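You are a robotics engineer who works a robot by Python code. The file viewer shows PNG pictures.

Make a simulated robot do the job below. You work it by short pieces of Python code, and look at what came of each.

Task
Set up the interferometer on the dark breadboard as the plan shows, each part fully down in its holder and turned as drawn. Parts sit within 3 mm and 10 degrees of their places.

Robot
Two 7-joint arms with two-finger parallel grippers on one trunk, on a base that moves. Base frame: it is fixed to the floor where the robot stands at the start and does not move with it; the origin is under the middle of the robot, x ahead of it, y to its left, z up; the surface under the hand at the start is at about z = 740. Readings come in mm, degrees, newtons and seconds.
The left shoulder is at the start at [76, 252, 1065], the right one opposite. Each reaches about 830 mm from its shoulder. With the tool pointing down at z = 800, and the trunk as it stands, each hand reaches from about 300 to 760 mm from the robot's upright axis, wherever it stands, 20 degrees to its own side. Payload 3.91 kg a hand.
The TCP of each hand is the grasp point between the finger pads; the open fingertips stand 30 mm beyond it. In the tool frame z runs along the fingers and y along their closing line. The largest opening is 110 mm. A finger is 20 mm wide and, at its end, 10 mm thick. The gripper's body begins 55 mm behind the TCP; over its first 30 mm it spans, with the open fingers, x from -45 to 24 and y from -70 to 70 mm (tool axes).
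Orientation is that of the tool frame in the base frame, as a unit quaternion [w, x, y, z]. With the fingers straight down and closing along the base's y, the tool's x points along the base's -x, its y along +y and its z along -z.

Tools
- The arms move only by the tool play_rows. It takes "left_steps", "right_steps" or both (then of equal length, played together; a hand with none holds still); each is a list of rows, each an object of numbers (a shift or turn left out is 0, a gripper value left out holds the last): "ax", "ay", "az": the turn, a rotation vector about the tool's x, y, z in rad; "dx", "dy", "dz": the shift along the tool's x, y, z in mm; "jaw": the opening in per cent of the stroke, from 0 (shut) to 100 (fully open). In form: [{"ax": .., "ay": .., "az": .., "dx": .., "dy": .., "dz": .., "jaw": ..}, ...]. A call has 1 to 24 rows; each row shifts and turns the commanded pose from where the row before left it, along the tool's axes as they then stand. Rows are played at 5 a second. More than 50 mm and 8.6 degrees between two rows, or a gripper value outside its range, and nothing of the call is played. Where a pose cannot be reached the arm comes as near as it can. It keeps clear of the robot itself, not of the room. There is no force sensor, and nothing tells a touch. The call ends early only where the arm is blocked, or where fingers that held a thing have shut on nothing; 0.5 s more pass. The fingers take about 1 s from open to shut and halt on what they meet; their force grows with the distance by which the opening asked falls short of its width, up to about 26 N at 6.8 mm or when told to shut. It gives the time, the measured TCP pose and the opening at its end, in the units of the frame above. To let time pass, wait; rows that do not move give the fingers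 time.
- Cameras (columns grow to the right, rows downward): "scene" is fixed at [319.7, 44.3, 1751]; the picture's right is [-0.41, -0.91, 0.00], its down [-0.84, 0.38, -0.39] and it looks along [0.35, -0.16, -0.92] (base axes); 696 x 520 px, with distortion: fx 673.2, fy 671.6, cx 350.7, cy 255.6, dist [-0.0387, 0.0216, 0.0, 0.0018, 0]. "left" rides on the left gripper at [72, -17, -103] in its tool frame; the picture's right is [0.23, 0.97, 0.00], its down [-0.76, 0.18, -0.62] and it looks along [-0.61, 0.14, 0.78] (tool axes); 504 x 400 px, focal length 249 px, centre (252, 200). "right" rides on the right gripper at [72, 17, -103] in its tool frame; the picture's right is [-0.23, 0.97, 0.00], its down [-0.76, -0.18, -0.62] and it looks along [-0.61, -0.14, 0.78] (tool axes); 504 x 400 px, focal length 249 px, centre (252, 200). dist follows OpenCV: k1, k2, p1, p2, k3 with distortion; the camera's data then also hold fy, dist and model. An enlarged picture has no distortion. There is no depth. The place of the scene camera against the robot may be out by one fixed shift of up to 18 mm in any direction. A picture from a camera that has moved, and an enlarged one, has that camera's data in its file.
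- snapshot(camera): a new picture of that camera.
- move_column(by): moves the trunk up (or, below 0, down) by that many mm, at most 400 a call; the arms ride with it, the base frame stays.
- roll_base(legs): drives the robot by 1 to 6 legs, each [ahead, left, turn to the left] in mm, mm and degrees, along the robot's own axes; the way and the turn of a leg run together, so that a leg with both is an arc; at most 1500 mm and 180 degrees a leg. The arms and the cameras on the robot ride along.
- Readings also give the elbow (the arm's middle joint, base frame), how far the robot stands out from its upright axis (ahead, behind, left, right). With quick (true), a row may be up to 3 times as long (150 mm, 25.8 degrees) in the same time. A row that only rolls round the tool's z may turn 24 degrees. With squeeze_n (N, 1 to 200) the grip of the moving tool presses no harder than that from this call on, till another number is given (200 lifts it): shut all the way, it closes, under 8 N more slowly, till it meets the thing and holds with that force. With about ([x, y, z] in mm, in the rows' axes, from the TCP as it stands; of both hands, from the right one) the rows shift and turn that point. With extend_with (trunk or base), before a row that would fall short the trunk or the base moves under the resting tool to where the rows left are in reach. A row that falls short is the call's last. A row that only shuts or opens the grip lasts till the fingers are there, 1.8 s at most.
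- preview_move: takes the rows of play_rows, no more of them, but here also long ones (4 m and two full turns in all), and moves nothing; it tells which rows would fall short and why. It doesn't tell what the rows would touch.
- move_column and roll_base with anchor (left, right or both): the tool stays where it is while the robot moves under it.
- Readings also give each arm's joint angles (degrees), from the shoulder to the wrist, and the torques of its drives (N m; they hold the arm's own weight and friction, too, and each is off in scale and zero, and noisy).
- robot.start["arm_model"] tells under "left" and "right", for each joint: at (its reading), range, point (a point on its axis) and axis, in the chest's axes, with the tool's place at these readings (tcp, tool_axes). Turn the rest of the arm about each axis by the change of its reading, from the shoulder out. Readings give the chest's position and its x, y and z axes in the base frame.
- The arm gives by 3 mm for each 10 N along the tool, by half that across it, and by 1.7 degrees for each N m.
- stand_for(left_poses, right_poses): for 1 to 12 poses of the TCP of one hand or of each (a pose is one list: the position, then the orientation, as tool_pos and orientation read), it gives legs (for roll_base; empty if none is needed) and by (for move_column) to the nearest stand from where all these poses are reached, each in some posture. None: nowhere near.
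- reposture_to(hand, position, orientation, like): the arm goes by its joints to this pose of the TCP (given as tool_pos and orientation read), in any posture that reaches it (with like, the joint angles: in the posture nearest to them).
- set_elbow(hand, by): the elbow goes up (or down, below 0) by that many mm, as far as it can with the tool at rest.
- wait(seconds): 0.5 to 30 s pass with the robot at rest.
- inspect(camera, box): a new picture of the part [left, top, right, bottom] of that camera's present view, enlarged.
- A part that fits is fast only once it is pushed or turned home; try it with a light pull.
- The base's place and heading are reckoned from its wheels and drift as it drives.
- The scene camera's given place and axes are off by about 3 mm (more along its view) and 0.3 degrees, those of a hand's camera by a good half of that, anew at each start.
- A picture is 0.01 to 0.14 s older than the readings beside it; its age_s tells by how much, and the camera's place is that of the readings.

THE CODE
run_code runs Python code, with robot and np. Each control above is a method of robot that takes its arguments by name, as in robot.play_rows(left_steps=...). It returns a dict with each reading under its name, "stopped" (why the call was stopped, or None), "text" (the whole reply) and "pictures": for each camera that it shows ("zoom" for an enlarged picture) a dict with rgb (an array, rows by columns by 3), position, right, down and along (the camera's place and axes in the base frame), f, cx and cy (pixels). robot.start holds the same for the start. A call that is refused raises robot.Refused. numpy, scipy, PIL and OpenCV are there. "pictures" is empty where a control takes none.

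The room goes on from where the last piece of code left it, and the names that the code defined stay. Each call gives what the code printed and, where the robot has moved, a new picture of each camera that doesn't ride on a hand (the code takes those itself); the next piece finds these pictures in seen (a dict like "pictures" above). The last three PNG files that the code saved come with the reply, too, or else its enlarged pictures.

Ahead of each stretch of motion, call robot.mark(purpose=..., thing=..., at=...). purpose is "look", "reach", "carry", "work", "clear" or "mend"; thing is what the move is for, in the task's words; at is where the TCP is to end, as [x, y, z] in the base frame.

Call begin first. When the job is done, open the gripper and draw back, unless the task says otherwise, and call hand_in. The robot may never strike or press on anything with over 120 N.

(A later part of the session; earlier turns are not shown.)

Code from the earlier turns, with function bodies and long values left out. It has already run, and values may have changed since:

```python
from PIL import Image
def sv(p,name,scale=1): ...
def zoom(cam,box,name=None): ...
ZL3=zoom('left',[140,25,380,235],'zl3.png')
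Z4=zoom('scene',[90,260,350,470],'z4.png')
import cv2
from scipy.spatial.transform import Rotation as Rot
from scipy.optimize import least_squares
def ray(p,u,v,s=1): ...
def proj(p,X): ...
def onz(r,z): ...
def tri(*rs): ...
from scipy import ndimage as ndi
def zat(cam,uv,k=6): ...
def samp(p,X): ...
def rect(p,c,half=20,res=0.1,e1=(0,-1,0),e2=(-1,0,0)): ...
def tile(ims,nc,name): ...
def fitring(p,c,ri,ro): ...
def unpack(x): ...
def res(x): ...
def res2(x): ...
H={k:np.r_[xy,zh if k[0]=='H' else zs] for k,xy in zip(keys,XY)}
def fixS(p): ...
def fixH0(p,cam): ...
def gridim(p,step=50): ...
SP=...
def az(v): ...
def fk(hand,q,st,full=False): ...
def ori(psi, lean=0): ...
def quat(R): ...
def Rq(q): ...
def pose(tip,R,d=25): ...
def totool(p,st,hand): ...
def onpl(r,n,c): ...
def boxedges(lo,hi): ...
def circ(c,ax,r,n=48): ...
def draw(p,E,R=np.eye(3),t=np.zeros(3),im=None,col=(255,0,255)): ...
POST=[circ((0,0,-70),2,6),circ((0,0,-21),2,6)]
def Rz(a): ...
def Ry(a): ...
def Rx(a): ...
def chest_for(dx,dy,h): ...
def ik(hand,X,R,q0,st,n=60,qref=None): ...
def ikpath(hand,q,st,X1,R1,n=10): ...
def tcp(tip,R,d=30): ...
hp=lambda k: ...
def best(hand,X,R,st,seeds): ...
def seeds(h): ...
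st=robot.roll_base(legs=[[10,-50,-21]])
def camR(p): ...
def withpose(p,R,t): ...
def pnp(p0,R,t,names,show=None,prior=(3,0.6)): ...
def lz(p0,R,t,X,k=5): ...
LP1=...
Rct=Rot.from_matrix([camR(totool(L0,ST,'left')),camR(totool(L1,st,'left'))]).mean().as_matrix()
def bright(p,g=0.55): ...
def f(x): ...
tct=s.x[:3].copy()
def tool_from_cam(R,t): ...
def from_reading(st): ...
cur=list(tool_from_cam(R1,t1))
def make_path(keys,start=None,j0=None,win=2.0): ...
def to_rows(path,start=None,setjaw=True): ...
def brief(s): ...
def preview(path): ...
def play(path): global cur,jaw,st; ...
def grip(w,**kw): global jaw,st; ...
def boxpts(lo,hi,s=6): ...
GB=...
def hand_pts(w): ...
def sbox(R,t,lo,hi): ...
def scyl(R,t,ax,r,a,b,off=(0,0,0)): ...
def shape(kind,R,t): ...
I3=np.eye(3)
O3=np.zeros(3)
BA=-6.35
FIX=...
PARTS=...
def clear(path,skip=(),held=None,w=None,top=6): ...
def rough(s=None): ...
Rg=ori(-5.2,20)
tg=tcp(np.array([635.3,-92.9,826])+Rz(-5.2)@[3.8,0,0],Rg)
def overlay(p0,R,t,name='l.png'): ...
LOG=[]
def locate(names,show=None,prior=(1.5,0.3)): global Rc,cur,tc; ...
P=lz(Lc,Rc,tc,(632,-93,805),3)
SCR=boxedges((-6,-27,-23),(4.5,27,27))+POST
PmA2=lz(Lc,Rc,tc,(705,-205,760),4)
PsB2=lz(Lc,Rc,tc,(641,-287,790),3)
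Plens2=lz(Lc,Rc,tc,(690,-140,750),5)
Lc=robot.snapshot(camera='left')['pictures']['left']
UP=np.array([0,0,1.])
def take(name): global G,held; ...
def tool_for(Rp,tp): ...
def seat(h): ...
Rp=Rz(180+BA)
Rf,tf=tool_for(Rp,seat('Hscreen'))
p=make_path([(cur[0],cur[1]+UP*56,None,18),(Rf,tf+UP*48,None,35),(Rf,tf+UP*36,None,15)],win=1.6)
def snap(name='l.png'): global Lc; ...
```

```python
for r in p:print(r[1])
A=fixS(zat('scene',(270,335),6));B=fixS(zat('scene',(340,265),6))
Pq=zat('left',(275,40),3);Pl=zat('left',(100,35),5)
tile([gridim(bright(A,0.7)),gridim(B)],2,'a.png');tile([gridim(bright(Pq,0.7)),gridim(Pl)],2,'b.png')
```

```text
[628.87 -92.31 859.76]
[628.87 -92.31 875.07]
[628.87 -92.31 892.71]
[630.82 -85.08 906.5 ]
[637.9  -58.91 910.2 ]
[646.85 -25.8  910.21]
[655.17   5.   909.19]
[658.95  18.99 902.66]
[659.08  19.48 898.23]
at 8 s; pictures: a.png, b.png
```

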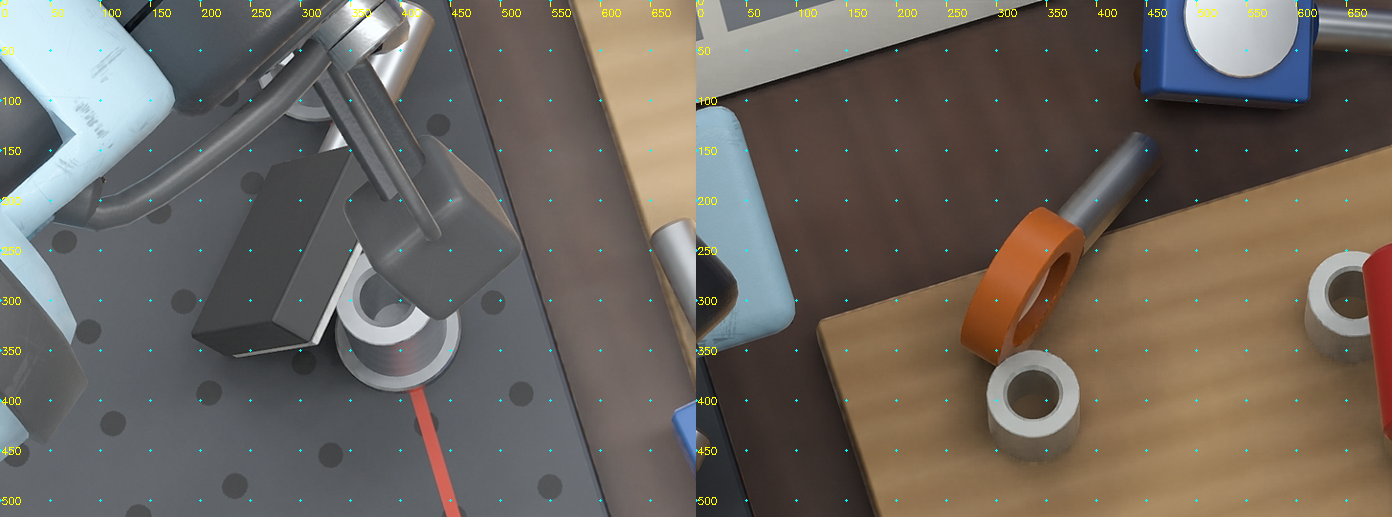

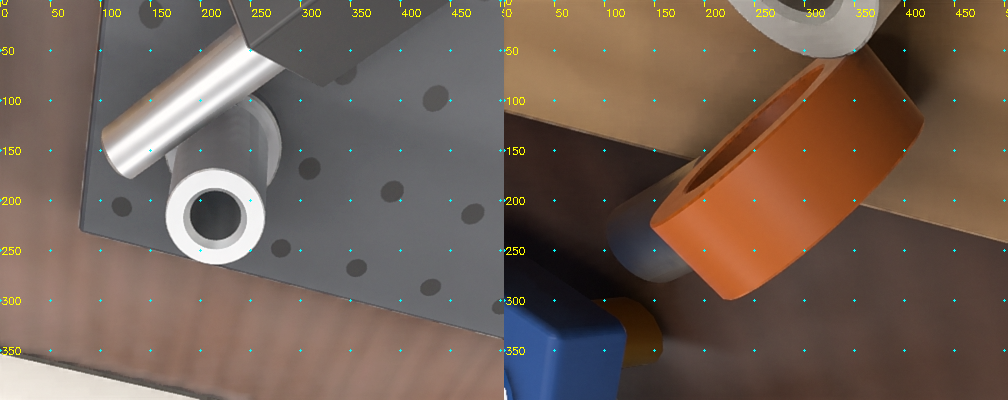

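```python
locate(['Hscreen','s20'],'rings.png',prior=(1.2,0.15))
Pq=withpose(Pq,Rc,tc);Pl=withpose(Pl,Rc,tc)
def fitpose(ob,R0_,t0_,extra=None):
    def f(x):
        R=Rot.from_rotvec(x[3:6]).as_matrix()@R0_
        r=np.concatenate([proj(p,R@np.array(P,float)+x[:3])-uv for p,P,uv in ob])
        return r if extra is None else np.r_[r,extra(R,x[:3])]
    s=least_squares(f,np.r_[t0_,0,0,0],x_scale=[1,1,1,.02,.02,.02]);R=Rot.from_rotvec(s.x[3:]).as_matrix()@R0_
    print(s.x[:3],'\n',R,'res',s.fun.round(1));return R,s.x[:3]
def frame(x,z):
    z=np.array(z,float)/np.linalg.norm(z);x=np.array(x,float);x=x-z*(x@z);x/=np.linalg.norm(x);return np.stack([x,np.cross(z,x),z],1)
def dirv(a,e=0):a,e=np.radians([a,e]);return np.array([np.cos(a)*np.cos(e),np.sin(a)*np.cos(e),np.sin(e)])
ob=[(A,(-6,-27,27),(191,334)),(A,(-6,27,27),(271,320)),(A,(4.5,27,27),(312,343)),(A,(4.5,-27,27),(229,357)),(A,(-6,-27,-23),(271,166)),(A,(-6,27,-23),(352,146)),(Pq,(-6,27,-23),(249,49)),(Pq,(-6,-27,-23),(322,86)),(Pq,(0,0,-70),(120,152))]
sR,sT=fitpose(ob,frame(dirv(-140),dirv(130)),[610,45,780])
PARTS['screen']=('screen',sR,sT);print('corners z',[(sR@np.array(c)+sT).round(1) for c in((-6,-27,27),(4.5,-27,27),(-6,-27,-23),(-6,27,27),(-6,27,-23),(0,0,-70))])
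def cyl_lines(p,R,t,a,b,r):
    # silhouette lines of a cylinder a->b (part frame), returned in part frame
    a=np.array(a,float);b=np.array(b,float);c=R.T@(p['position']-t);u=(b-a)/np.linalg.norm(b-a);v=(c-a)-u*((c-a)@u);D=np.linalg.norm(v);v/=D;w=np.cross(u,v);k=r/D
    return [np.array([a+r*(k*v+s*np.sqrt(1-k*k)*w),b+r*(k*v+s*np.sqrt(1-k*k)*w)]) for s in(1,-1)]
def drawp(p,E,R,t):return draw(p,E+cyl_lines(p,R,t,(0,0,-70),(0,0,-21),6),R,t)
def ray_line_dist(r,a,u):
    o,d=r;n=np.cross(d,u);return abs((a-o)@n)/np.linalg.norm(n)
def ray_circ(r,R,t,x,rad):
    X=R.T@(onpl(r,R[:,0],t@R[:,0]+x)-t);return np.hypot(X[1],X[2])-rad
def pix_curve(p,uv,E):
    Q=proj(p,E);a=Q[:-1];d=Q[1:]-a;s=np.clip(((np.array(uv)-a)*d).sum(1)/(d*d).sum(1),0,1);return np.linalg.norm(a+d*s[:,None]-uv,axis=1).min()
# lens: x = axis toward the visible (right/near) face
lo=[(B,1,uv) for uv in((378,226),(350,235),(322,275),(305,320),(302,355),(387,250),(370,298),(345,335))]+[(B,-1,uv) for uv in((338,207),(315,217),(285,260),(268,305),(265,335))]+[(Pl,1,uv) for uv in((147,222),(175,180),(230,120),(285,76),(200,207),(270,155),(335,95))]+[(Pl,-1,uv) for uv in((228,299),(280,270),(350,207),(400,153),(419,120))]
lp=[(B,(362,212)),(B,(425,140)),(B,(400,236)),(B,(455,175)),(Pl,(130,198)),(Pl,(178,168)),(Pl,(185,271))]
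Rl0=frame(dirv(-145),dirv(125,20))
def f(x):
    R=Rot.from_rotvec(x[3:6]).as_matrix()@Rl0;t=x[:3]
    r=[pix_curve(p,uv,circ((s*x[6],0,0),0,x[7],120)@R.T+t) for p,s,uv in lo]
    r+=[(ray_line_dist(ray(p,*uv),t,R[:,2])-6)*4 for p,uv in lp]
    r+=[pix_curve(p,uv,circ((0,0,-70),2,6)@R.T+t)*0.5 for p,uv in((B,(438,131)),(B,(458,142)),(Pl,(150,281)),(Pl,(115,255)))]
    return np.array(r)
s=least_squares(f,[660,-103,772,0,0,0,6,21],x_scale=[1,1,1,.02,.02,.02,1,1]);lR=Rot.from_rotvec(s.x[3:6]).as_matrix()@Rl0;lT=s.x[:3];print(s.x,lR,s.fun.round(1),lT-70*lR[:,2])
LENS=[circ((6,0,0),0,21),circ((-6,0,0),0,21),circ((6,0,0),0,14)]+POST
tile([drawp(bright(A,.7),SCR,sR,sT),drawp(B,LENS,lR,lT)],2,'a.png');tile([drawp(bright(Pq,.7),SCR,sR,sT),drawp(Pl,LENS,lR,lT),drawp(Plens2,LENS,lR,lT),drawp(LP1['screen'],LENS,lR,lT)],2,'b.png')
```

```text
pnp corr [ 0.74 -0.62 -0.63  0.15 -0.03 -0.41] res mm {'Hscreen': 0.14, 's20': 0.12}
true-cmd [ 0.82 -1.17 -0.57] [ 0.15 -0.03 -0.41] true-reading [ 0.82 -1.17 -0.57] [ 0.15 -0.03 -0.41]
[620.22  43.08 763.49] 
 [[-0.62 -0.38 -0.69]
 [-0.57 -0.39  0.72]
 [-0.54  0.84  0.03]] res [ -2.9   2.8   1.2   7.4  -4.6   3.8  -6.9  -1.6  -0.9  -1.3   4.3   1.6  -9.3   7.5  -8.8 -10.1   4.8   5.2]
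corners z [array([615.4,  76.6, 744.9]), array([608.9,  70.6, 739.2]), array([650. ,  40.5, 743.5]), array([595.1,  55.4, 790.2]), array([629.7,  19.3, 788.8]), array([668.6,  -7.5, 761.5])]
[ 659.36 -100.38  780.2    -0.01    0.03   -0.03    4.83   25.56] [[-0.84  0.21 -0.51]
 [-0.55 -0.28  0.79]
 [ 0.03  0.94  0.35]] [ 5.3  8.   7.4  0.6  9.9  2.1  1.1  1.8  0.4 10.   9.6  3.5  4.7  3.5  2.7  5.4  1.   7.4  1.7  7.6 10.   1.3  0.5  2.3  1.1  2.5  1.7 -3.7 -0.9  1.2  1.
 -3.7  1.   4.7  7.   2.2] [ 694.77 -155.52  755.57]
at 8 s; pictures: rings.png, a.png, b.png
```

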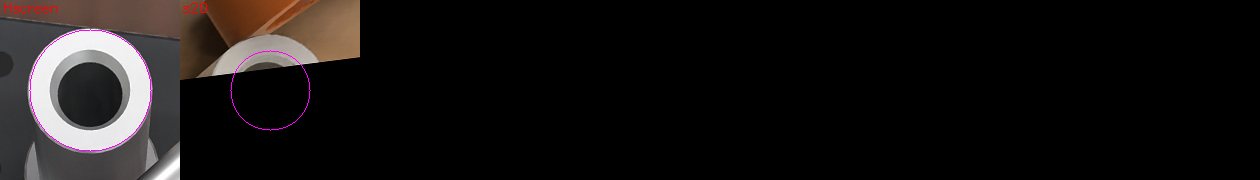

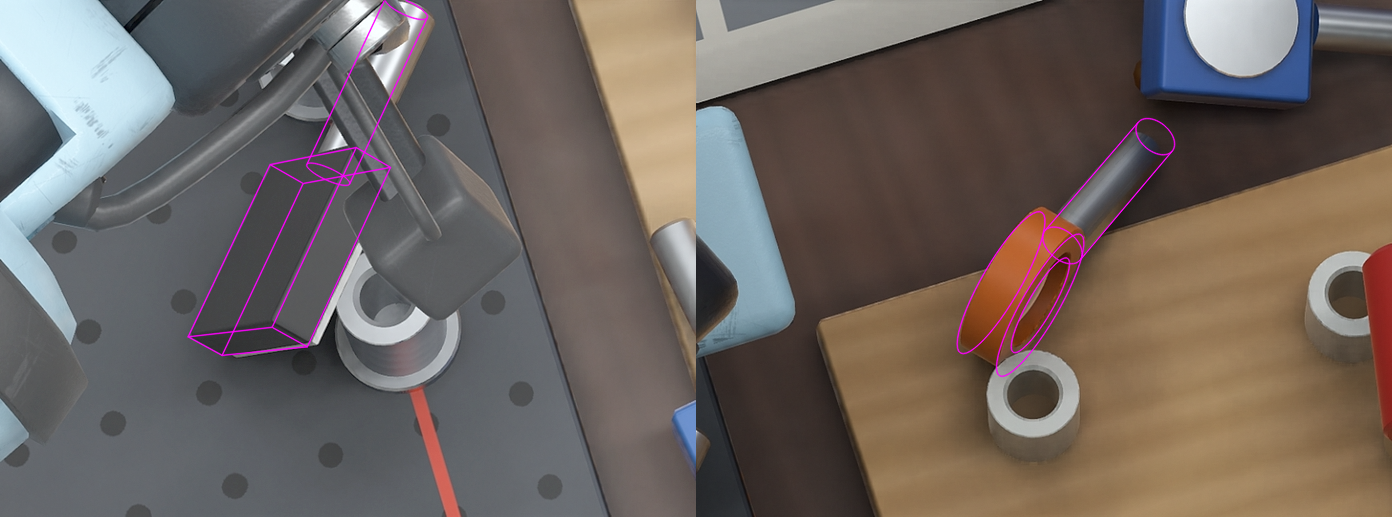

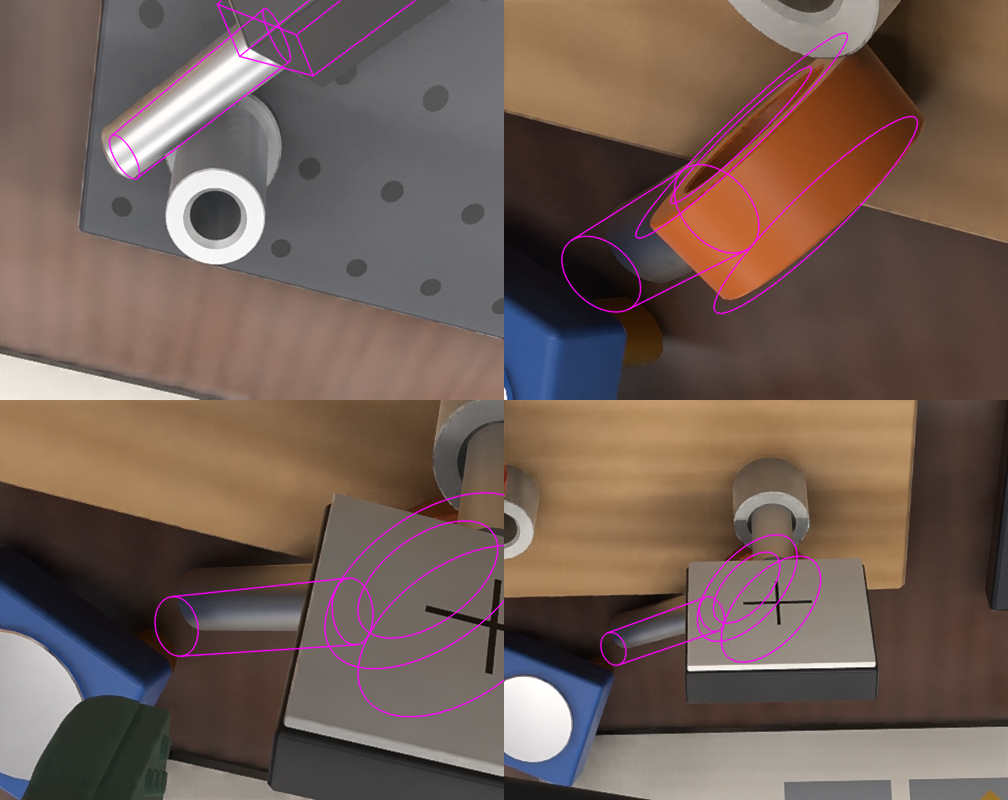

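```python
Z4f=fixS(Z4);ZL3f=fixH0(ZL3,'left')
lab=[tri(ray(Z4f,*a,1.5),ray(ZL3f,*b,1.5)) for a,b in(((458,188),(259,522)),((475,252),(269,492)),((125,360),(458,542)),((112,294),(443,570)))];print(lab)
print('board corner',tri(ray(Z4f,751,58,1.5),ray(ZL3f,77,491,1.5)),onz(ray(Z4f,751,58,1.5),752))
cur=list(from_reading(st));locate(['Hscreen'],None,prior=(1.0,0.12))
Pq=withpose(Pq,Rc,tc);Pl=withpose(Pl,Rc,tc);Lq=withpose(Lc,Rc,tc)
print([proj(Lq,l[0])*2 for l in lab],proj(Lq,[685.65,-52.66,752])*2,proj(Pq,onz(ray(Z4f,751,58,1.5),752)))
def big(im,name,s=2):Image.fromarray(cv2.resize(im,None,fx=s,fy=s,interpolation=cv2.INTER_CUBIC)).save(name)
big(gridim(bright(A,.6))[:450,100:600],'a.png');big(gridim(bright(Pq,.5)),'b.png')
```

```text
[(array([694.73, 113.8 , 753.68]), array([0.25, 0.25])), (array([665.13, 116.8 , 753.52]), array([0.36, 0.36])), (array([683.07, 265.47, 750.24]), array([0.14, 0.14])), (array([711.08, 261.62, 753.83]), array([0.4, 0.4]))]
board corner (array([701.04, -21.33, 746.32]), array([1.17, 1.17])) [698.23 -22.   752.  ]
pnp corr [ 0.39 -0.85  0.22 -0.04 -0.02 -0.02] res mm {'Hscreen': 0.02}
true-cmd [ 0.42 -0.93  0.26] [-0.04 -0.02 -0.02] true-reading [ 0.42 -0.93  0.26] [-0.04 -0.02 -0.02]
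[array([719.37, 190.28]), array([758.83, 130.19]), array([1042.58,  210.71]), array([983.47, 259.75])] [366.73 116.29] [ 80.09 229.26]
at 8 s; pictures: a.png, b.png
```

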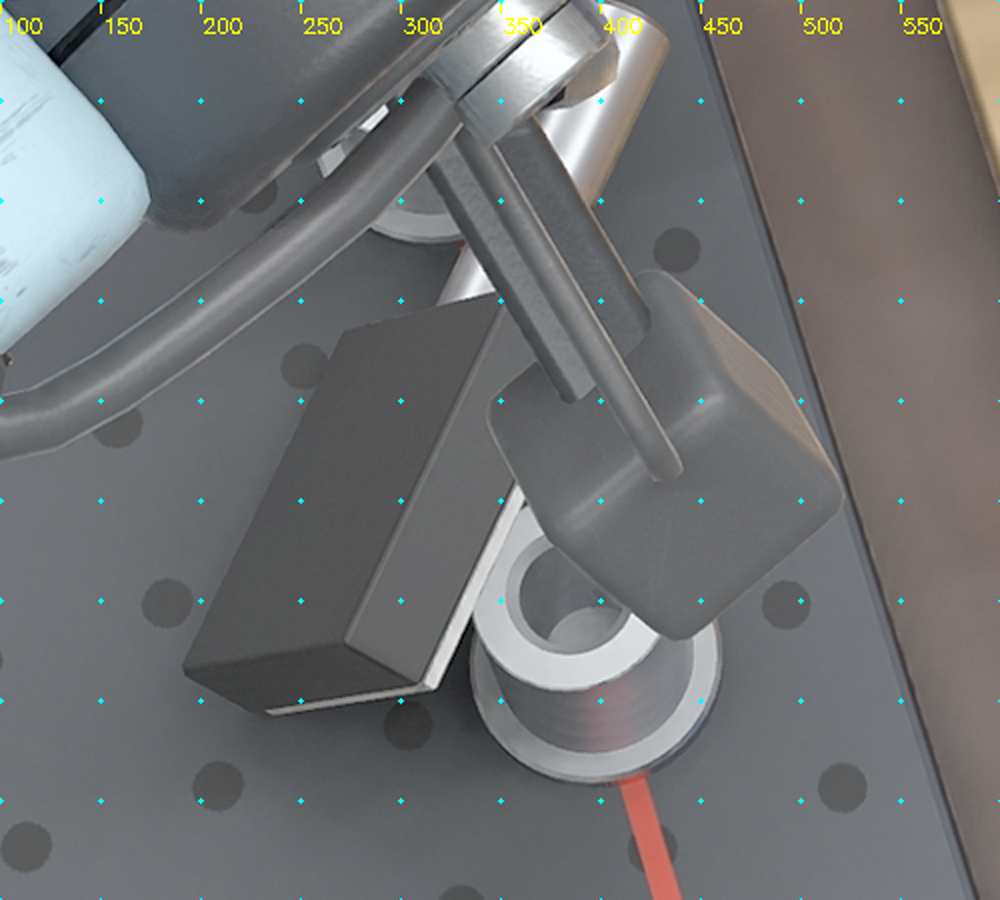

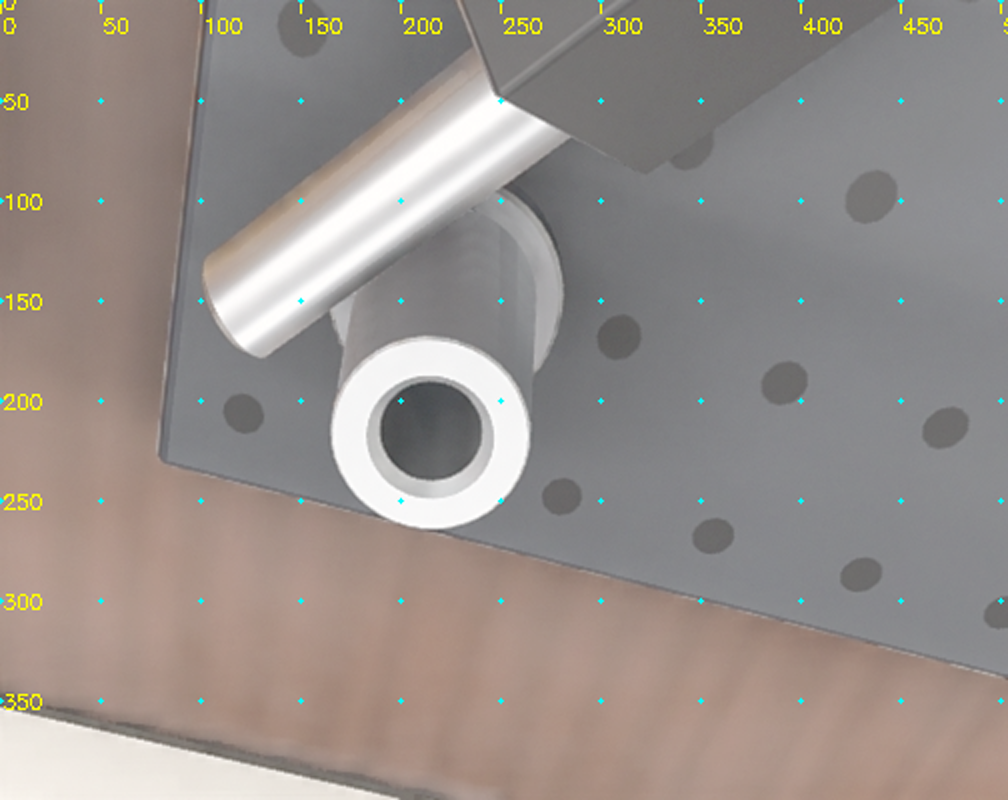

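```python
def f(x):
    R=Rot.from_rotvec(x[3:6]).as_matrix()@sR;t=x[:3];xb,xf,zt_,zb,rp=x[6:11]
    ob=[(A,(xb,-27,zt_),(191,333)),(A,(xb,27,zt_),(272,321)),(A,(xf,27,zt_),(311,342)),(A,(xf,-27,zt_),(228,356)),(A,(xb,-27,zb),(271,166)),(A,(xb,27,zb),(353,146)),(Pq,(xb,27,zb),(249,48)),(Pq,(xb,-27,zb),(323,87))]
    r=list(np.concatenate([proj(p,R@np.array(P_,float)+t)-uv for p,P_,uv in ob]))
    r+=[(ray_line_dist(ray(p,*uv),t,R[:,2])-rp)*4 for p,uv in((Pq,(103,130)),(Pq,(237,23)),(Pq,(133,178)),(Pq,(285,67)),(A,(434,22)),(A,(397,101)),(A,(319,152)))]
    r+=[pix_curve(p,uv,circ((0,0,-70),2,rp-.3)@R.T+t) for p,uv in((Pq,(110,160)),(A,(418,5)))]
    r+=[(min((R@np.array(c)+t)[2] for c in((xf,-27,zt_),(xf,-27,zb)))-752.3)*5,(xb+6)*2,(xf-5)*2,(zt_-27),(zb+23)]
    return np.array(r)
s=least_squares(f,np.r_[615,42,779,0,0,0,-6,5,27,-23,6],x_scale=[1,1,1,.02,.02,.02,1,1,1,1,1]);sR=Rot.from_rotvec(s.x[3:6]).as_matrix()@sR;sT=s.x[:3];print(s.x,sR,s.fun.round(1))
print('corners',[(sR@np.array(c)+sT).round(1) for c in((5,-27,27),(5,-27,-23),(-6,27,27),(-6,27,-23),(0,0,-70))])
PARTS['screen']=('screen',sR,sT)
lp=[(B,(362,212)),(B,(425,140)),(B,(400,236)),(B,(455,175)),(Pl,(130,198)),(Pl,(178,168)),(Pl,(185,271)),(Plens2,(200,170)),(Plens2,(310,164)),(Plens2,(205,229)),(Plens2,(295,231))]
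lo=[o for o in lo if o[2] not in((200,207),(270,155),(335,95))]+[(Pl,1,(200,195)),(Pl,1,(300,110))]
def f(x):
    R=Rot.from_rotvec(x[3:6]).as_matrix()@Rl0;t=x[:3]
    r=[pix_curve(p,uv,circ((s*x[6],0,0),0,x[7],120)@R.T+t) for p,s,uv in lo]
    r+=[(ray_line_dist(ray(p,*uv),t,R[:,2])-6)*4 for p,uv in lp]
    r+=[pix_curve(p,uv,circ((0,0,-70),2,6)@R.T+t)*0.5 for p,uv in((B,(438,131)),(B,(458,142)),(Pl,(150,281)),(Pl,(115,255)))]
    return np.array(r+[(t[2]-773)*1,(x[7]-21)*2])
s=least_squares(f,[661,-102,773,0,0,0,6,21],x_scale=[1,1,1,.02,.02,.02,1,1],loss='soft_l1',f_scale=2);lR=Rot.from_rotvec(s.x[3:6]).as_matrix()@Rl0;lT=s.x[:3];print(s.x,lR,s.fun.round(1),lT-70*lR[:,2])
tile([drawp(bright(A,.7),SCR,sR,sT),drawp(B,LENS,lR,lT)],2,'a.png');tile([drawp(bright(Pq,.7),SCR,sR,sT),drawp(Pl,LENS,lR,lT),drawp(Plens2,LENS,lR,lT),drawp(LP1['screen'],LENS,lR,lT)],2,'b.png')
```

```text
[613.79  43.17 777.73  -0.    -0.    -0.02  -7.26   4.37  24.19 -22.8    6.15] [[-0.62 -0.39 -0.68]
 [-0.56 -0.39  0.73]
 [-0.55  0.84  0.02]] [-2.5 -2.3  1.3  2.4  1.6  3.8 -1.5 -3.9 -1.6  1.4  3.4  6.7 -2.   8.8 -1.3 -6.6  2.3  1.9 -0.4 -0.3 -2.1 -0.9  0.1  2.5  1.8 -0.7 -2.5 -1.3 -2.8  0.2]
corners [array([602.7,  70.6, 753. ]), array([636.7,  33.9, 751.8]), array([588.7,  55.9, 804.3]), array([622.7,  19.2, 803. ]), array([661.4,  -8.1, 776. ])]
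[ 662.14 -103.05  774.28    0.02    0.04   -0.03    5.48   23.36] [[-0.83  0.23 -0.5 ]
 [-0.55 -0.3   0.78]
 [ 0.02  0.93  0.38]] [ 0.2 14.  14.3  8.6  0.2  4.8  1.4  3.6  1.7 11.5 11.9  7.1  0.6  0.8  4.   5.8  0.9  9.3  2.7  1.2  1.2  0.5  5.6  0.4  4.   3.7 -4.9 -2.5 -0.6 -0.4  0.6
  7.6  4.  -8.6 -2.9  2.   4.4  0.3 14.3  1.3  4.7] [ 697.43 -157.45  747.91]
at 8 s; pictures: a.png, b.png
```

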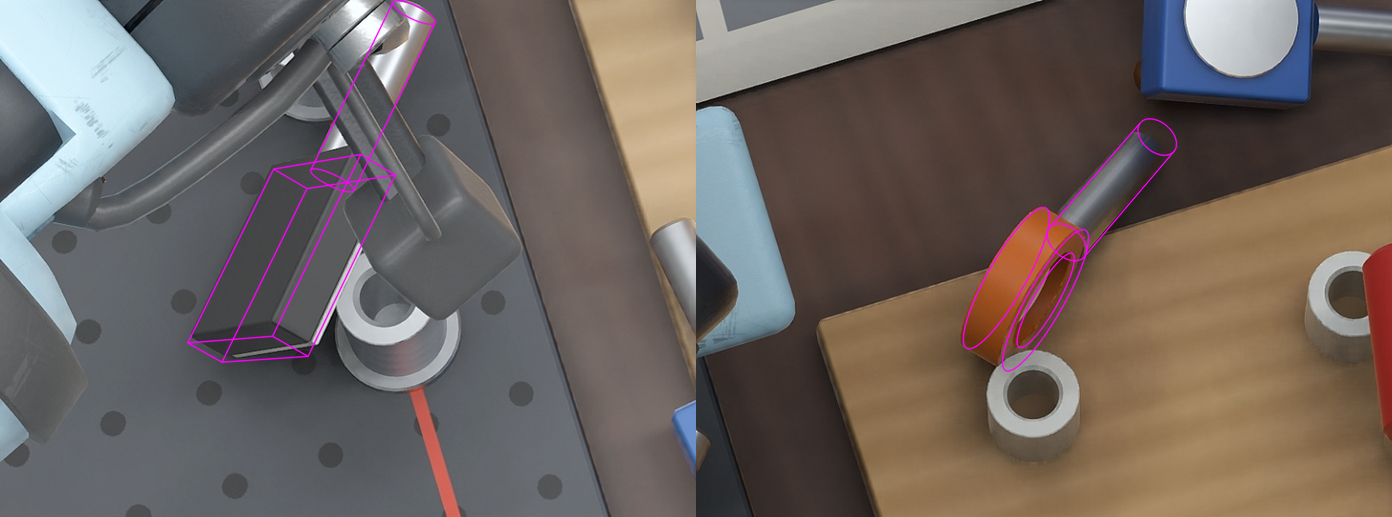

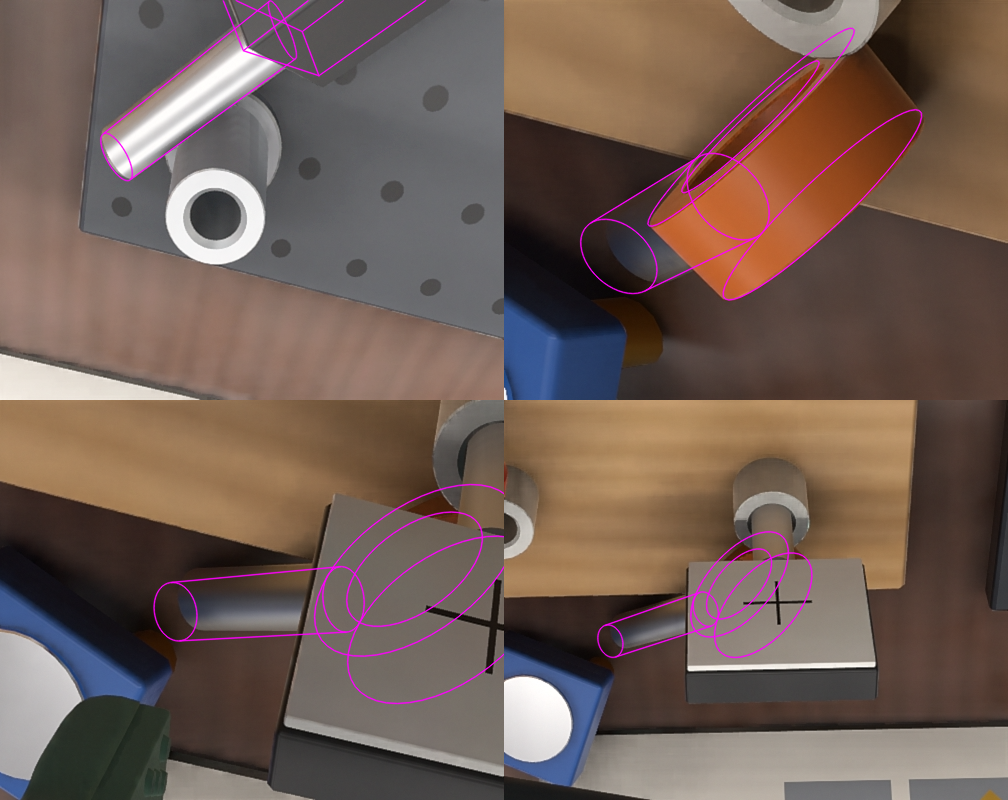

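```python
def sdf_of(M,R=I3,t=O3):
    F=[sbox(R,t,m[1],m[2]) if m[0]=='b' else scyl(R,t,m[1],m[2],m[3],m[4],m[5] if len(m)>5 else (0,0,0)) for m in M]
    return lambda P:np.min([f(P) for f in F],0)
def medges(M,cam,n=10):
    """sample points and tangents (part frame); cam = camera position in the part frame"""
    P=[];T=[];a=np.linspace(0.12,0.88,n)[:,None]
    for m in M:
        if m[0]=='b':L=boxedges(m[1],m[2])
        else:
            ax=m[1];u=np.eye(3)[ax];off=np.array(m[5] if len(m)>5 else (0,0,0),float)
            L=cyl_lines({'position':cam},I3,O3,off+u*m[3],off+u*m[4],m[2])
            for e in(m[3],m[4]):
                c=circ(off+u*e,ax,m[2],3*n)[:-1];P.append(c);T.append(np.cross(u,c-off-u*e)/m[2])
        for l in L:P.append(l[0]+(l[1]-l[0])*a);T.append(np.tile((l[1]-l[0])/np.linalg.norm(l[1]-l[0]),(n,1)))
    return np.concatenate(P),np.concatenate(T)
SS=np.r_[np.arange(0.6,6,0.6),np.arange(6,110,1.5)]
def visible(P,cam,f):
    d=cam-P;d/=np.linalg.norm(d,axis=1)[:,None]
    return f((P[:,None]+d[:,None]*SS[None,:,None]).reshape(-1,3)).reshape(len(P),-1).min(1)>-0.02
def edgefit(model,views,poses,dims=(),dprior=1.,ws=(12,8,5,3),occ=None,extra=None,show='a.png',pprior=(5,5),nc=3,gam=0.6):
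    """views: (picture, pose index); poses: list of (R,t)"""
    poses=[(R.copy(),np.array(t,float)) for R,t in poses];d0=np.array(dims,float);npz=len(poses);x=np.r_[np.zeros(6*npz),d0]
    def po(x,i):return Rot.from_rotvec(np.radians(x[6*i+3:6*i+6])).as_matrix()@poses[i][0],poses[i][1]+x[6*i:6*i+3]
    IM=[cv2.GaussianBlur((255*(p['rgb']/255.)**gam).astype(np.float32),(0,0),0.8) for p,i in views]
    for w in ws:
        M=model(x[6*npz:]);sf=sdf_of(M);D=[]
        for (p,i),im in zip(views,IM):
            R,t=po(x,i);cam=R.T@(p['position']-t);P,T=medges(M,cam);X=P@R.T+t;uv=proj(p,X)
            v=visible(P,cam,sf)&(uv[:,0]>2)&(uv[:,1]>2)&(uv[:,0]<im.shape[1]-2)&(uv[:,1]<im.shape[0]-2)
            if occ is not None:v&=visible(X,p['position'],occ)
            if 'mask' in p:v&=p['mask'](uv)
            tg_=proj(p,X+0.1*T@R.T)-uv;tg_/=np.linalg.norm(tg_,axis=1)[:,None]+1e-9;N=np.stack([-tg_[:,1],tg_[:,0]],1)
            s=np.arange(-w-.5,w+.51,0.25);g=0
            for k in(-2,0,2):
                Q=(uv[:,None]+N[:,None]*s[None,:,None]+k*tg_[:,None]-0.5).astype(np.float32);g=g+cv2.remap(im,Q[...,0],Q[...,1],cv2.INTER_CUBIC,borderMode=cv2.BORDER_REPLICATE)/3
            gr=np.linalg.norm(g[:,4:]-g[:,:-4],axis=2);s=s[2:-2]
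            pk=(gr>=ndi.maximum_filter1d(gr,7,axis=1));pk[:,0]=pk[:,-1]=False
            sc=np.sqrt(gr)*pk*np.exp(-0.5*(s/(0.8*w))**2);j=sc.argmax(1);v&=(gr[np.arange(len(j)),j]>3)&(sc.max(1)>0)
            D.append((v,(uv+N*s[j][:,None])[v],N[v]))
        def f(x):
            M=model(x[6*npz:]);r=[]
            for (p,i),(v,q,N) in zip(views,D):
                R,t=po(x,i);P,T=medges(M,R.T@(p['position']-t));e=((proj(p,P[v]@R.T+t)-q)*N).sum(1);c=w/4
                r.append(np.sign(e)*c*np.sqrt(np.log1p((e/c)**2)))
            for i in range(npz):r+=[x[6*i:6*i+3]/pprior[0],x[6*i+3:6*i+6]/pprior[1]]
            r.append((x[6*npz:]-d0)/dprior)
            if extra:r.append(extra([po(x,i) for i in range(npz)],x[6*npz:]))
            return np.concatenate(r)
        s_=least_squares(f,x,max_nfev=15,diff_step=None);x=s_.x
    ims=[];M=model(x[6*npz:]);sf=sdf_of(M)
    for (p,i),(v,q,N) in zip(views,D):
        R,t=po(x,i);cam=R.T@(p['position']-t);P,T=medges(M,cam);im=bright(p,0.7)['rgb'].copy();vv=visible(P,cam,sf)
        for u,a in zip(proj(p,P[vv]@R.T+t),v[vv]):
            if abs(u).max()<2000:cv2.circle(im,(int((u[0]-.5)*16),int((u[1]-.5)*16)),14,(255,0,255) if a else (0,255,0),-1,cv2.LINE_AA,4)
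        ims.append(im)
    if show:tile(ims,min(nc,len(ims)),show)
    print('n',[int(d[0].sum()) for d in D],'med res',np.median(abs(s_.fun)).round(2),'dims',x[6*npz:],'delta',x[:6*npz])
    return [po(x,i) for i in range(npz)],x[6*npz:]
def m_screen(d):return [('b',(d[0],-d[2],d[3]),(d[1],d[2],d[4])),('b',(d[1]-1,-d[2]+1,d[3]+1),(d[5],d[2]-1,d[4]-1)),('c',2,d[6],-70,-15)]
A['mask']=lambda uv:~((uv[:,0]>342)&(uv[:,1]>100)&(uv[:,1]<260))&~((uv[:,1]<125)&(uv[:,0]<400))
def occl(names):return lambda X:np.min([FIX[k](X) for k in names],0)
def ex(ps,d):
    (R0_,t0_),(R,t)=ps
    return np.r_[(min((R@np.array(c)+t)[2] for c in((d[1],-d[2],d[3]),(d[1],-d[2],d[4])))-752.3)*10,((t0_-70*R0_[:,2])[2]-752.3)*10]
ps,dS=edgefit(m_screen,[(SP['screen'],0),(LP1['screen'],0),(P,0),(A,1),(Pq,1)],[(Rz(174.8),[635.3,-92.9,822.3]),(sR,sT+sR@[-1,0,-1])],[-6.3,4.7,27,-22,26,5.7,6.1],ws=(7,5,3,2),occ=occl(['s20','Hlens','Hscreen']),extra=ex)
print(ps)
```

```text
n [136, 130, 121, 92, 20] med res 0.24 dims [ -7.25   5.13  26.95 -23.12  26.01   6.19   6.35] delta [ 0.61 -0.3   0.01  0.09  0.44 -1.25 -0.75 -0.74  0.79 -0.    2.04  0.8 ]
[(array([[-0.99, -0.11,  0.01],
       [ 0.11, -0.99, -0.  ],
       [ 0.01, -0.  ,  1.  ]]), array([635.91, -93.2 , 822.31])), (array([[-0.63, -0.35, -0.69],
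       [-0.57, -0.39,  0.72],
       [-0.52,  0.85,  0.05]]), array([614.34,  42.27, 779.04]))]
at 8 s; pictures: none, as the robot has not moved
```

View /workdir/runs/start0/a.png

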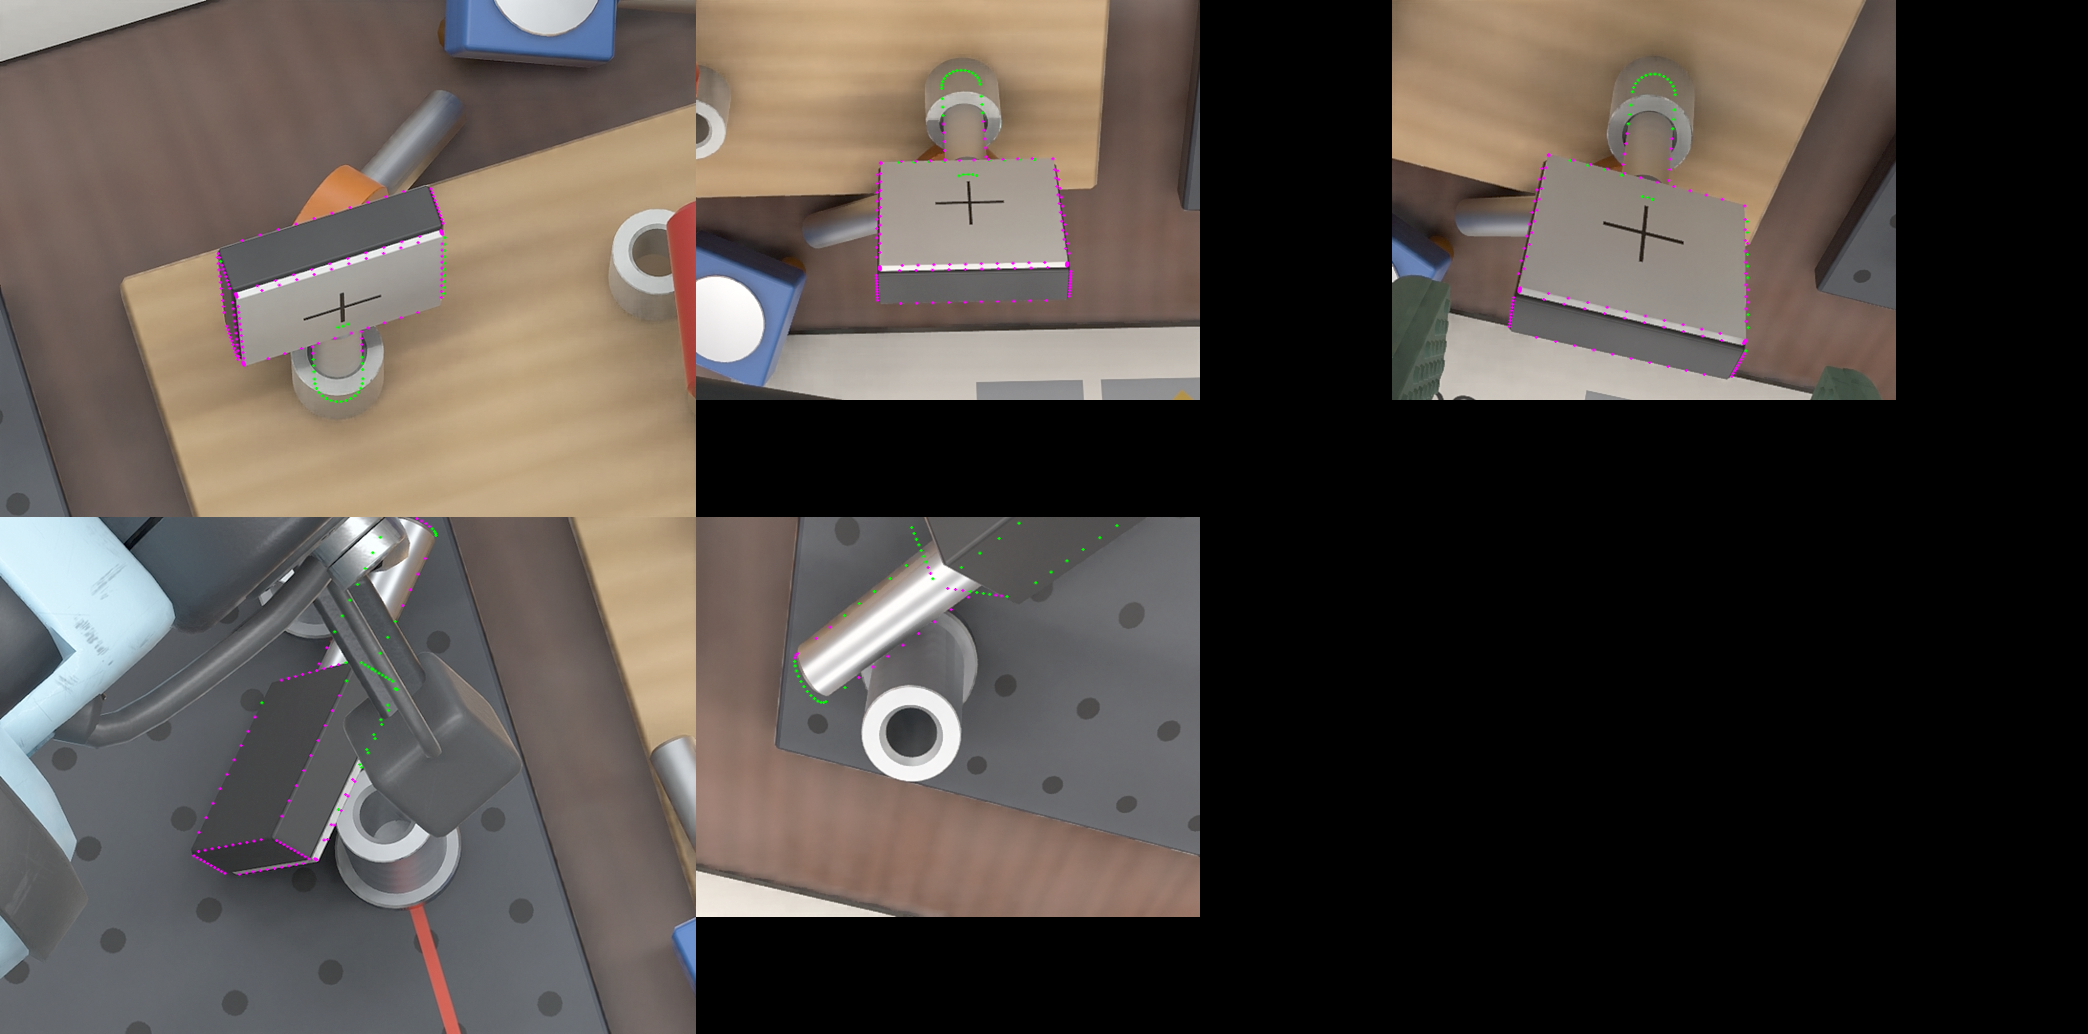

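```python
def m_screen(d):return [('b',(d[0],-d[2],d[3]),(d[1],d[2],d[4])),('b',(d[1]-1,-d[2]+1,d[3]+1),(d[5],d[2]-1,d[4]-1)),('c',2,d[6],d[7],-15)]
def ex(ps,d):
    (R0_,t0_),(R,t)=ps
    r=[(min((R@np.array(c)+t)[2] for c in((d[1],-d[2],d[3]),(d[1],-d[2],d[4])))-752.3)*5,(t0_[2]-822.3)*10]
    for p,P_,uv in((Pq,(d[0],d[2],d[3]),(249,48)),(Pq,(d[0],-d[2],d[3]),(323,87))):r+=list((proj(p,R@np.array(P_)+t)-uv)*1.5)
    r+=[(ray_line_dist(ray(p,*uv),t,R[:,2])-d[6])*6 for p,uv in((Pq,(103,130)),(Pq,(237,23)),(Pq,(133,178)),(Pq,(285,67)),(A,(434,22)),(A,(397,101)),(A,(319,152)))]
    return np.array(r)
ps,dS=edgefit(m_screen,[(SP['screen'],0),(LP1['screen'],0),(P,0),(A,1),(Pq,1)],[ps[0],(sR,sT+sR@[-1,0,-1])],[-6,6,27,-24,25,7,6.3,-69],ws=(9,7,5,3,2),occ=occl(['s20','Hlens','Hscreen']),extra=ex,show='fit1.png')
print(ps)
```

```text
n [128, 138, 128, 57, 43] med res 0.36 dims [ -7.6    4.83  26.97 -22.64  25.66   5.68   6.14 -69.6 ] delta [-0.56  0.06  0.    0.12  1.   -0.03 -1.05  0.52 -1.33  0.93 -2.86 -0.64]
[(array([[-0.99, -0.11,  0.03],
       [ 0.11, -0.99, -0.  ],
       [ 0.03, -0.  ,  1.  ]]), array([635.36, -93.15, 822.31])), (array([[-0.6 , -0.43, -0.67],
       [-0.54, -0.4 ,  0.74],
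       [-0.59,  0.81,  0.  ]]), array([614.04,  43.52, 776.92]))]
at 8 s; pictures: none, as the robot has not moved
```

```python
sR,sT=ps[1];PARTS['screen']=('screen',sR,sT+sR@[-1,0,0]);PARTS['lens']=('lens',lR,lT)
GB['cam']=np.r_[boxpts((-19,-19,-32),(19,19,2))@Rct.T+tct,boxpts((30,-28,-150),(85,-5,-120))]
gy,gz=np.meshgrid(np.arange(-27,27,.5)+.25,np.arange(-22.5,25.5,.5)+.25);GP=np.stack([0*gy.ravel(),gy.ravel(),gz.ravel()],1)
def sgrasp(gam,y,z,xoff=-1,flip=False):
    Gr=ori(-90,90-gam)
    if flip:Gr=Gr@Rz(180)
    return Gr,tcp((xoff,y,z),Gr,29)
near=['Hlens','Hs2','Hgas','Hx2','Hm2','board','Hscreen','Hx1','Hm1']
for gam in(15,25,35,45,55):
    out=[]
    for y in np.arange(-14,14,2):
        for z in np.arange(14,30,1):
            Gr,gt=sgrasp(gam,y,z);R=sR@Gr;t=sR@gt+sT;hp_=hand_pts(19)
            X=np.r_[hp_['f+'],hp_['f-']]@R.T+t;c=min(FIX[k](X).min() for k in('Hlens','board'))
            if c<1.2:continue
            L=(GP-gt)@Gr;m=(abs(L[:,0])<9.7)&(L[:,2]<29)
            out.append((m.sum()/4,y,z,round(c,1),GP[m].mean(0) if m.any() else None))
    out.sort(key=lambda a:-a[0]);a,y,z,c,cen=out[0];Gr,gt=sgrasp(gam,y,z)
    print(gam,out[0],clear([(sR@Gr,sR@gt+sT,19)],skip=['screen'],top=5))
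    for nm,R,t in(('pick',sR@Gr,sR@gt+sT),('place',Rp@Gr,Rp@gt+seat('Hscreen'))):
        m,q,el,wr=best('left',t,R,st,seeds('left'));print('    ',nm,round(m),q.round(),el.round(),wr.round())
```

```text
15 (np.float64(306.75), np.int64(-10), np.int64(22), np.float64(2.0), array([ 0.  ,  5.43, 20.96])) [(('f+', 'Hlens'), (2.0, 0)), (('f+', 'board'), (2.2, 0)), (('body', 'Hs2'), (6.8, 0)), (('f+', 'table'), (15.2, 0)), (('f-', 'Hlens'), (18.9, 0))]
     pick 20 [ 107.   55.  -97.  122. -144.   92.   40.] [ 446.  322. 1011.] [475.  23. 941.]
     place -6 [ 124.    1. -140.   47.  -97.  115.  -40.] [ 468.   23. 1057.] [ 644. -182.  909.]
25 (np.float64(342.75), np.int64(-8), np.int64(18), np.float64(1.5), array([ 0.  ,  4.95, 20.  ])) [(('f+', 'Hlens'), (1.5, 0)), (('f+', 'board'), (2.5, 0)), (('body', 'Hs2'), (2.9, 0)), (('f+', 'table'), (15.5, 0)), (('f-', 'board'), (19.5, 0))]
     pick 11 [ 105.   60.  -97.  126. -153.   83.   41.] [ 428.  348. 1008.] [458.  51. 932.]
     place 0 [ 127.    6. -132.   54.  -97.  115.  -36.] [ 478.   51. 1076.] [ 645. -171.  941.]
35 (np.float64(321.5), np.int64(-8), np.int64(16), np.float64(1.3), array([ 0.  ,  1.93, 19.63])) [(('body', 'Hs2'), (0.7, 0)), (('f+', 'board'), (1.3, 0)), (('f+', 'Hlens'), (1.6, 0)), (('body', 'Hgas'), (6.0, 0)), (('f+', 'table'), (14.4, 0))]
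     pick 0 [ 102.   66.  -98.  129. -164.   73.   43.] [ 408.  374. 1008.] [446.  81. 917.]
     place 1 [ 126.   14. -119.   60. -101.  114.  -35.] [ 489.   91. 1078.] [ 648. -152.  972.]
45 (np.float64(262.25), np.int64(-6), np.int64(16), np.float64(1.2), array([ 0.  ,  1.24, 19.87])) [(('body', 'Hgas'), (-5.3, 0)), (('f+', 'Hlens'), (1.2, 0)), (('f+', 'board'), (1.9, 0)), (('body', 'Hs2'), (2.1, 0)), (('body', 'Hx1'), (9.4, 0))]
     pick -20 [  54.   66.  -49.  131. -164.   64.   28.] [339. 404. 931.] [434. 111. 901.]
     place 1 [ 125.   21. -108.   66. -105.  114.  -34.] [ 494.  127. 1074.] [ 650. -129. 1001.]
55 (np.float64(177.75), np.int64(-4), np.int64(18), np.float64(1.3), array([ 0.  ,  1.05, 21.07])) [(('body', 'Hgas'), (-11.1, 0)), (('body', 'Hx1'), (-9.4, 0)), (('f+', 'Hgas'), (-2.1, 0)), (('body', 'board'), (-2.0, 0)), (('f+', 'Hlens'), (1.3, 0))]
     pick -1 [  21.   29.    1.  129. -164.   53.  -25.] [198. 322. 780.] [429. 142. 877.]
     place 4 [ 123.   27. -100.   71. -105.  111.  -34.] [ 495.  160. 1069.] [ 653. -102. 1027.]
at 8 s; pictures: none, as the robot has not moved
```

```python
jaw=0.
for gam in(22,28):
    Gr,gt=sgrasp(gam,-5,20.5);Rg=sR@Gr;tg=sR@gt+sT;pre=tg-Rg[:,2]*48
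    p1=make_path([(Rg,pre-Rg[:,2]*25,20,40),(Rg,pre,20,25)])
    Rf,tf=Rp@Gr,Rp@gt+seat('Hscreen')
    print(len(p1),clear(p1),clear([(Rg,tg-Rg[:,2]*d,20) for d in range(0,48,4)]))
    print(preview(p1+[(Rg,tg,0)]))
    p2=make_path([(Rg,tg+UP*70,0,40),(Rf,tf+UP*50,0,40),(Rf,tf,0,40)],start=(Rg,tg))
    print(preview(p1[::3]+[(Rg,tg,0)]+p2))
```

```text
19 [(('f+', 'screen'), (15.5, 18)), (('f-', 'screen'), (15.5, 18)), (('f+', 'Hlens'), (18.6, 18)), (('f+', 'Hs2'), (25.1, 18)), (('f-', 'Hlens'), (31.9, 18)), (('body', 'Hm1'), (38.4, 18))] [(('f+', 'Hlens'), (1.7, 2)), (('f+', 'screen'), (4.0, 8)), (('f-', 'screen'), (4.0, 8)), (('f+', 'board'), (5.0, 0)), (('body', 'Hs2'), (7.4, 0)), (('f+', 'table'), (18.0, 0))]
every row is in reach
every row is in reach
19 [(('f+', 'screen'), (16.2, 18)), (('f-', 'screen'), (16.2, 18)), (('f+', 'Hlens'), (21.9, 18)), (('f+', 'Hs2'), (23.7, 18)), (('f-', 'Hlens'), (33.7, 18)), (('body', 'Hm1'), (33.7, 18))] [(('f+', 'Hlens'), (2.4, 0)), (('f+', 'screen'), (4.0, 7)), (('f-', 'screen'), (4.0, 7)), (('f+', 'board'), (4.3, 0)), (('body', 'Hs2'), (5.4, 0)), (('f+', 'table'), (17.3, 0))]
every row is in reach
every row is in reach
at 8 s; pictures: scene
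```

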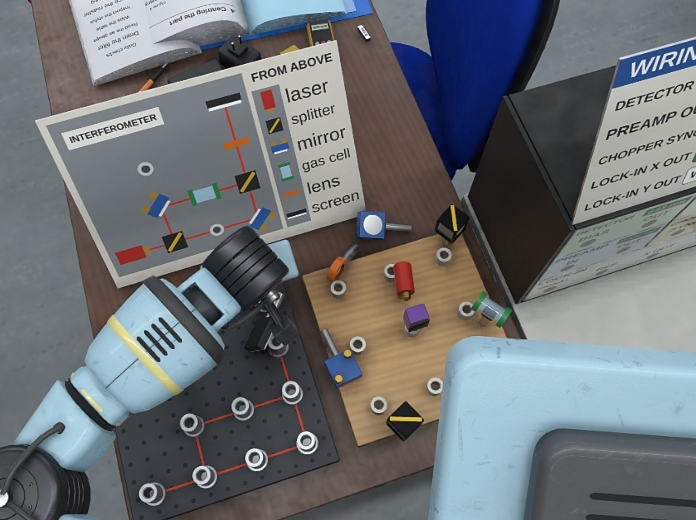

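```python
Gr,gt=sgrasp(26,-5,20.5);Rg=sR@Gr;tg=sR@gt+sT;pre=tg-Rg[:,2]*46
Rf,tf=Rp@Gr,Rp@gt+seat('Hscreen');print(clear([(Rf,tf,30)],skip=['screen']))
robot.mark(purpose='mend',thing='screen',at=[float(v) for v in tg])
p1=make_path([(Rg,pre-Rg[:,2]*25,21,40),(Rg,pre,21,25)]);play(p1);snap()
```

```text
[(('cam', 'lens'), (30.5, 0)), (('cam', 'laser'), (39.2, 0)), (('cam', 's21'), (51.1, 0)), (('f+', 'Hscreen'), (51.1, 0)), (('f-', 'Hscreen'), (51.2, 0)), (('cam', 'mA'), (51.9, 0))]
t 12.4 stopped None pos [552.54  59.03 827.  ] err [ 0.72  0.11 -1.27] [-0.24 -0.08 -0.21] w 20.0
  q [96.6, 62.6, -84.1, 135.4, -152.8, 91.7, 38.3] tq [10.64, 0.8, 9.57, 2.94, -1.02, -0.05, 0.21] elbow [413.1, 359.9, 992.8] base [-1.5, -51.2, -20.9] chest [56.0, -73.3, 1079.0]
at 12 s; pictures: scene, l.png
```

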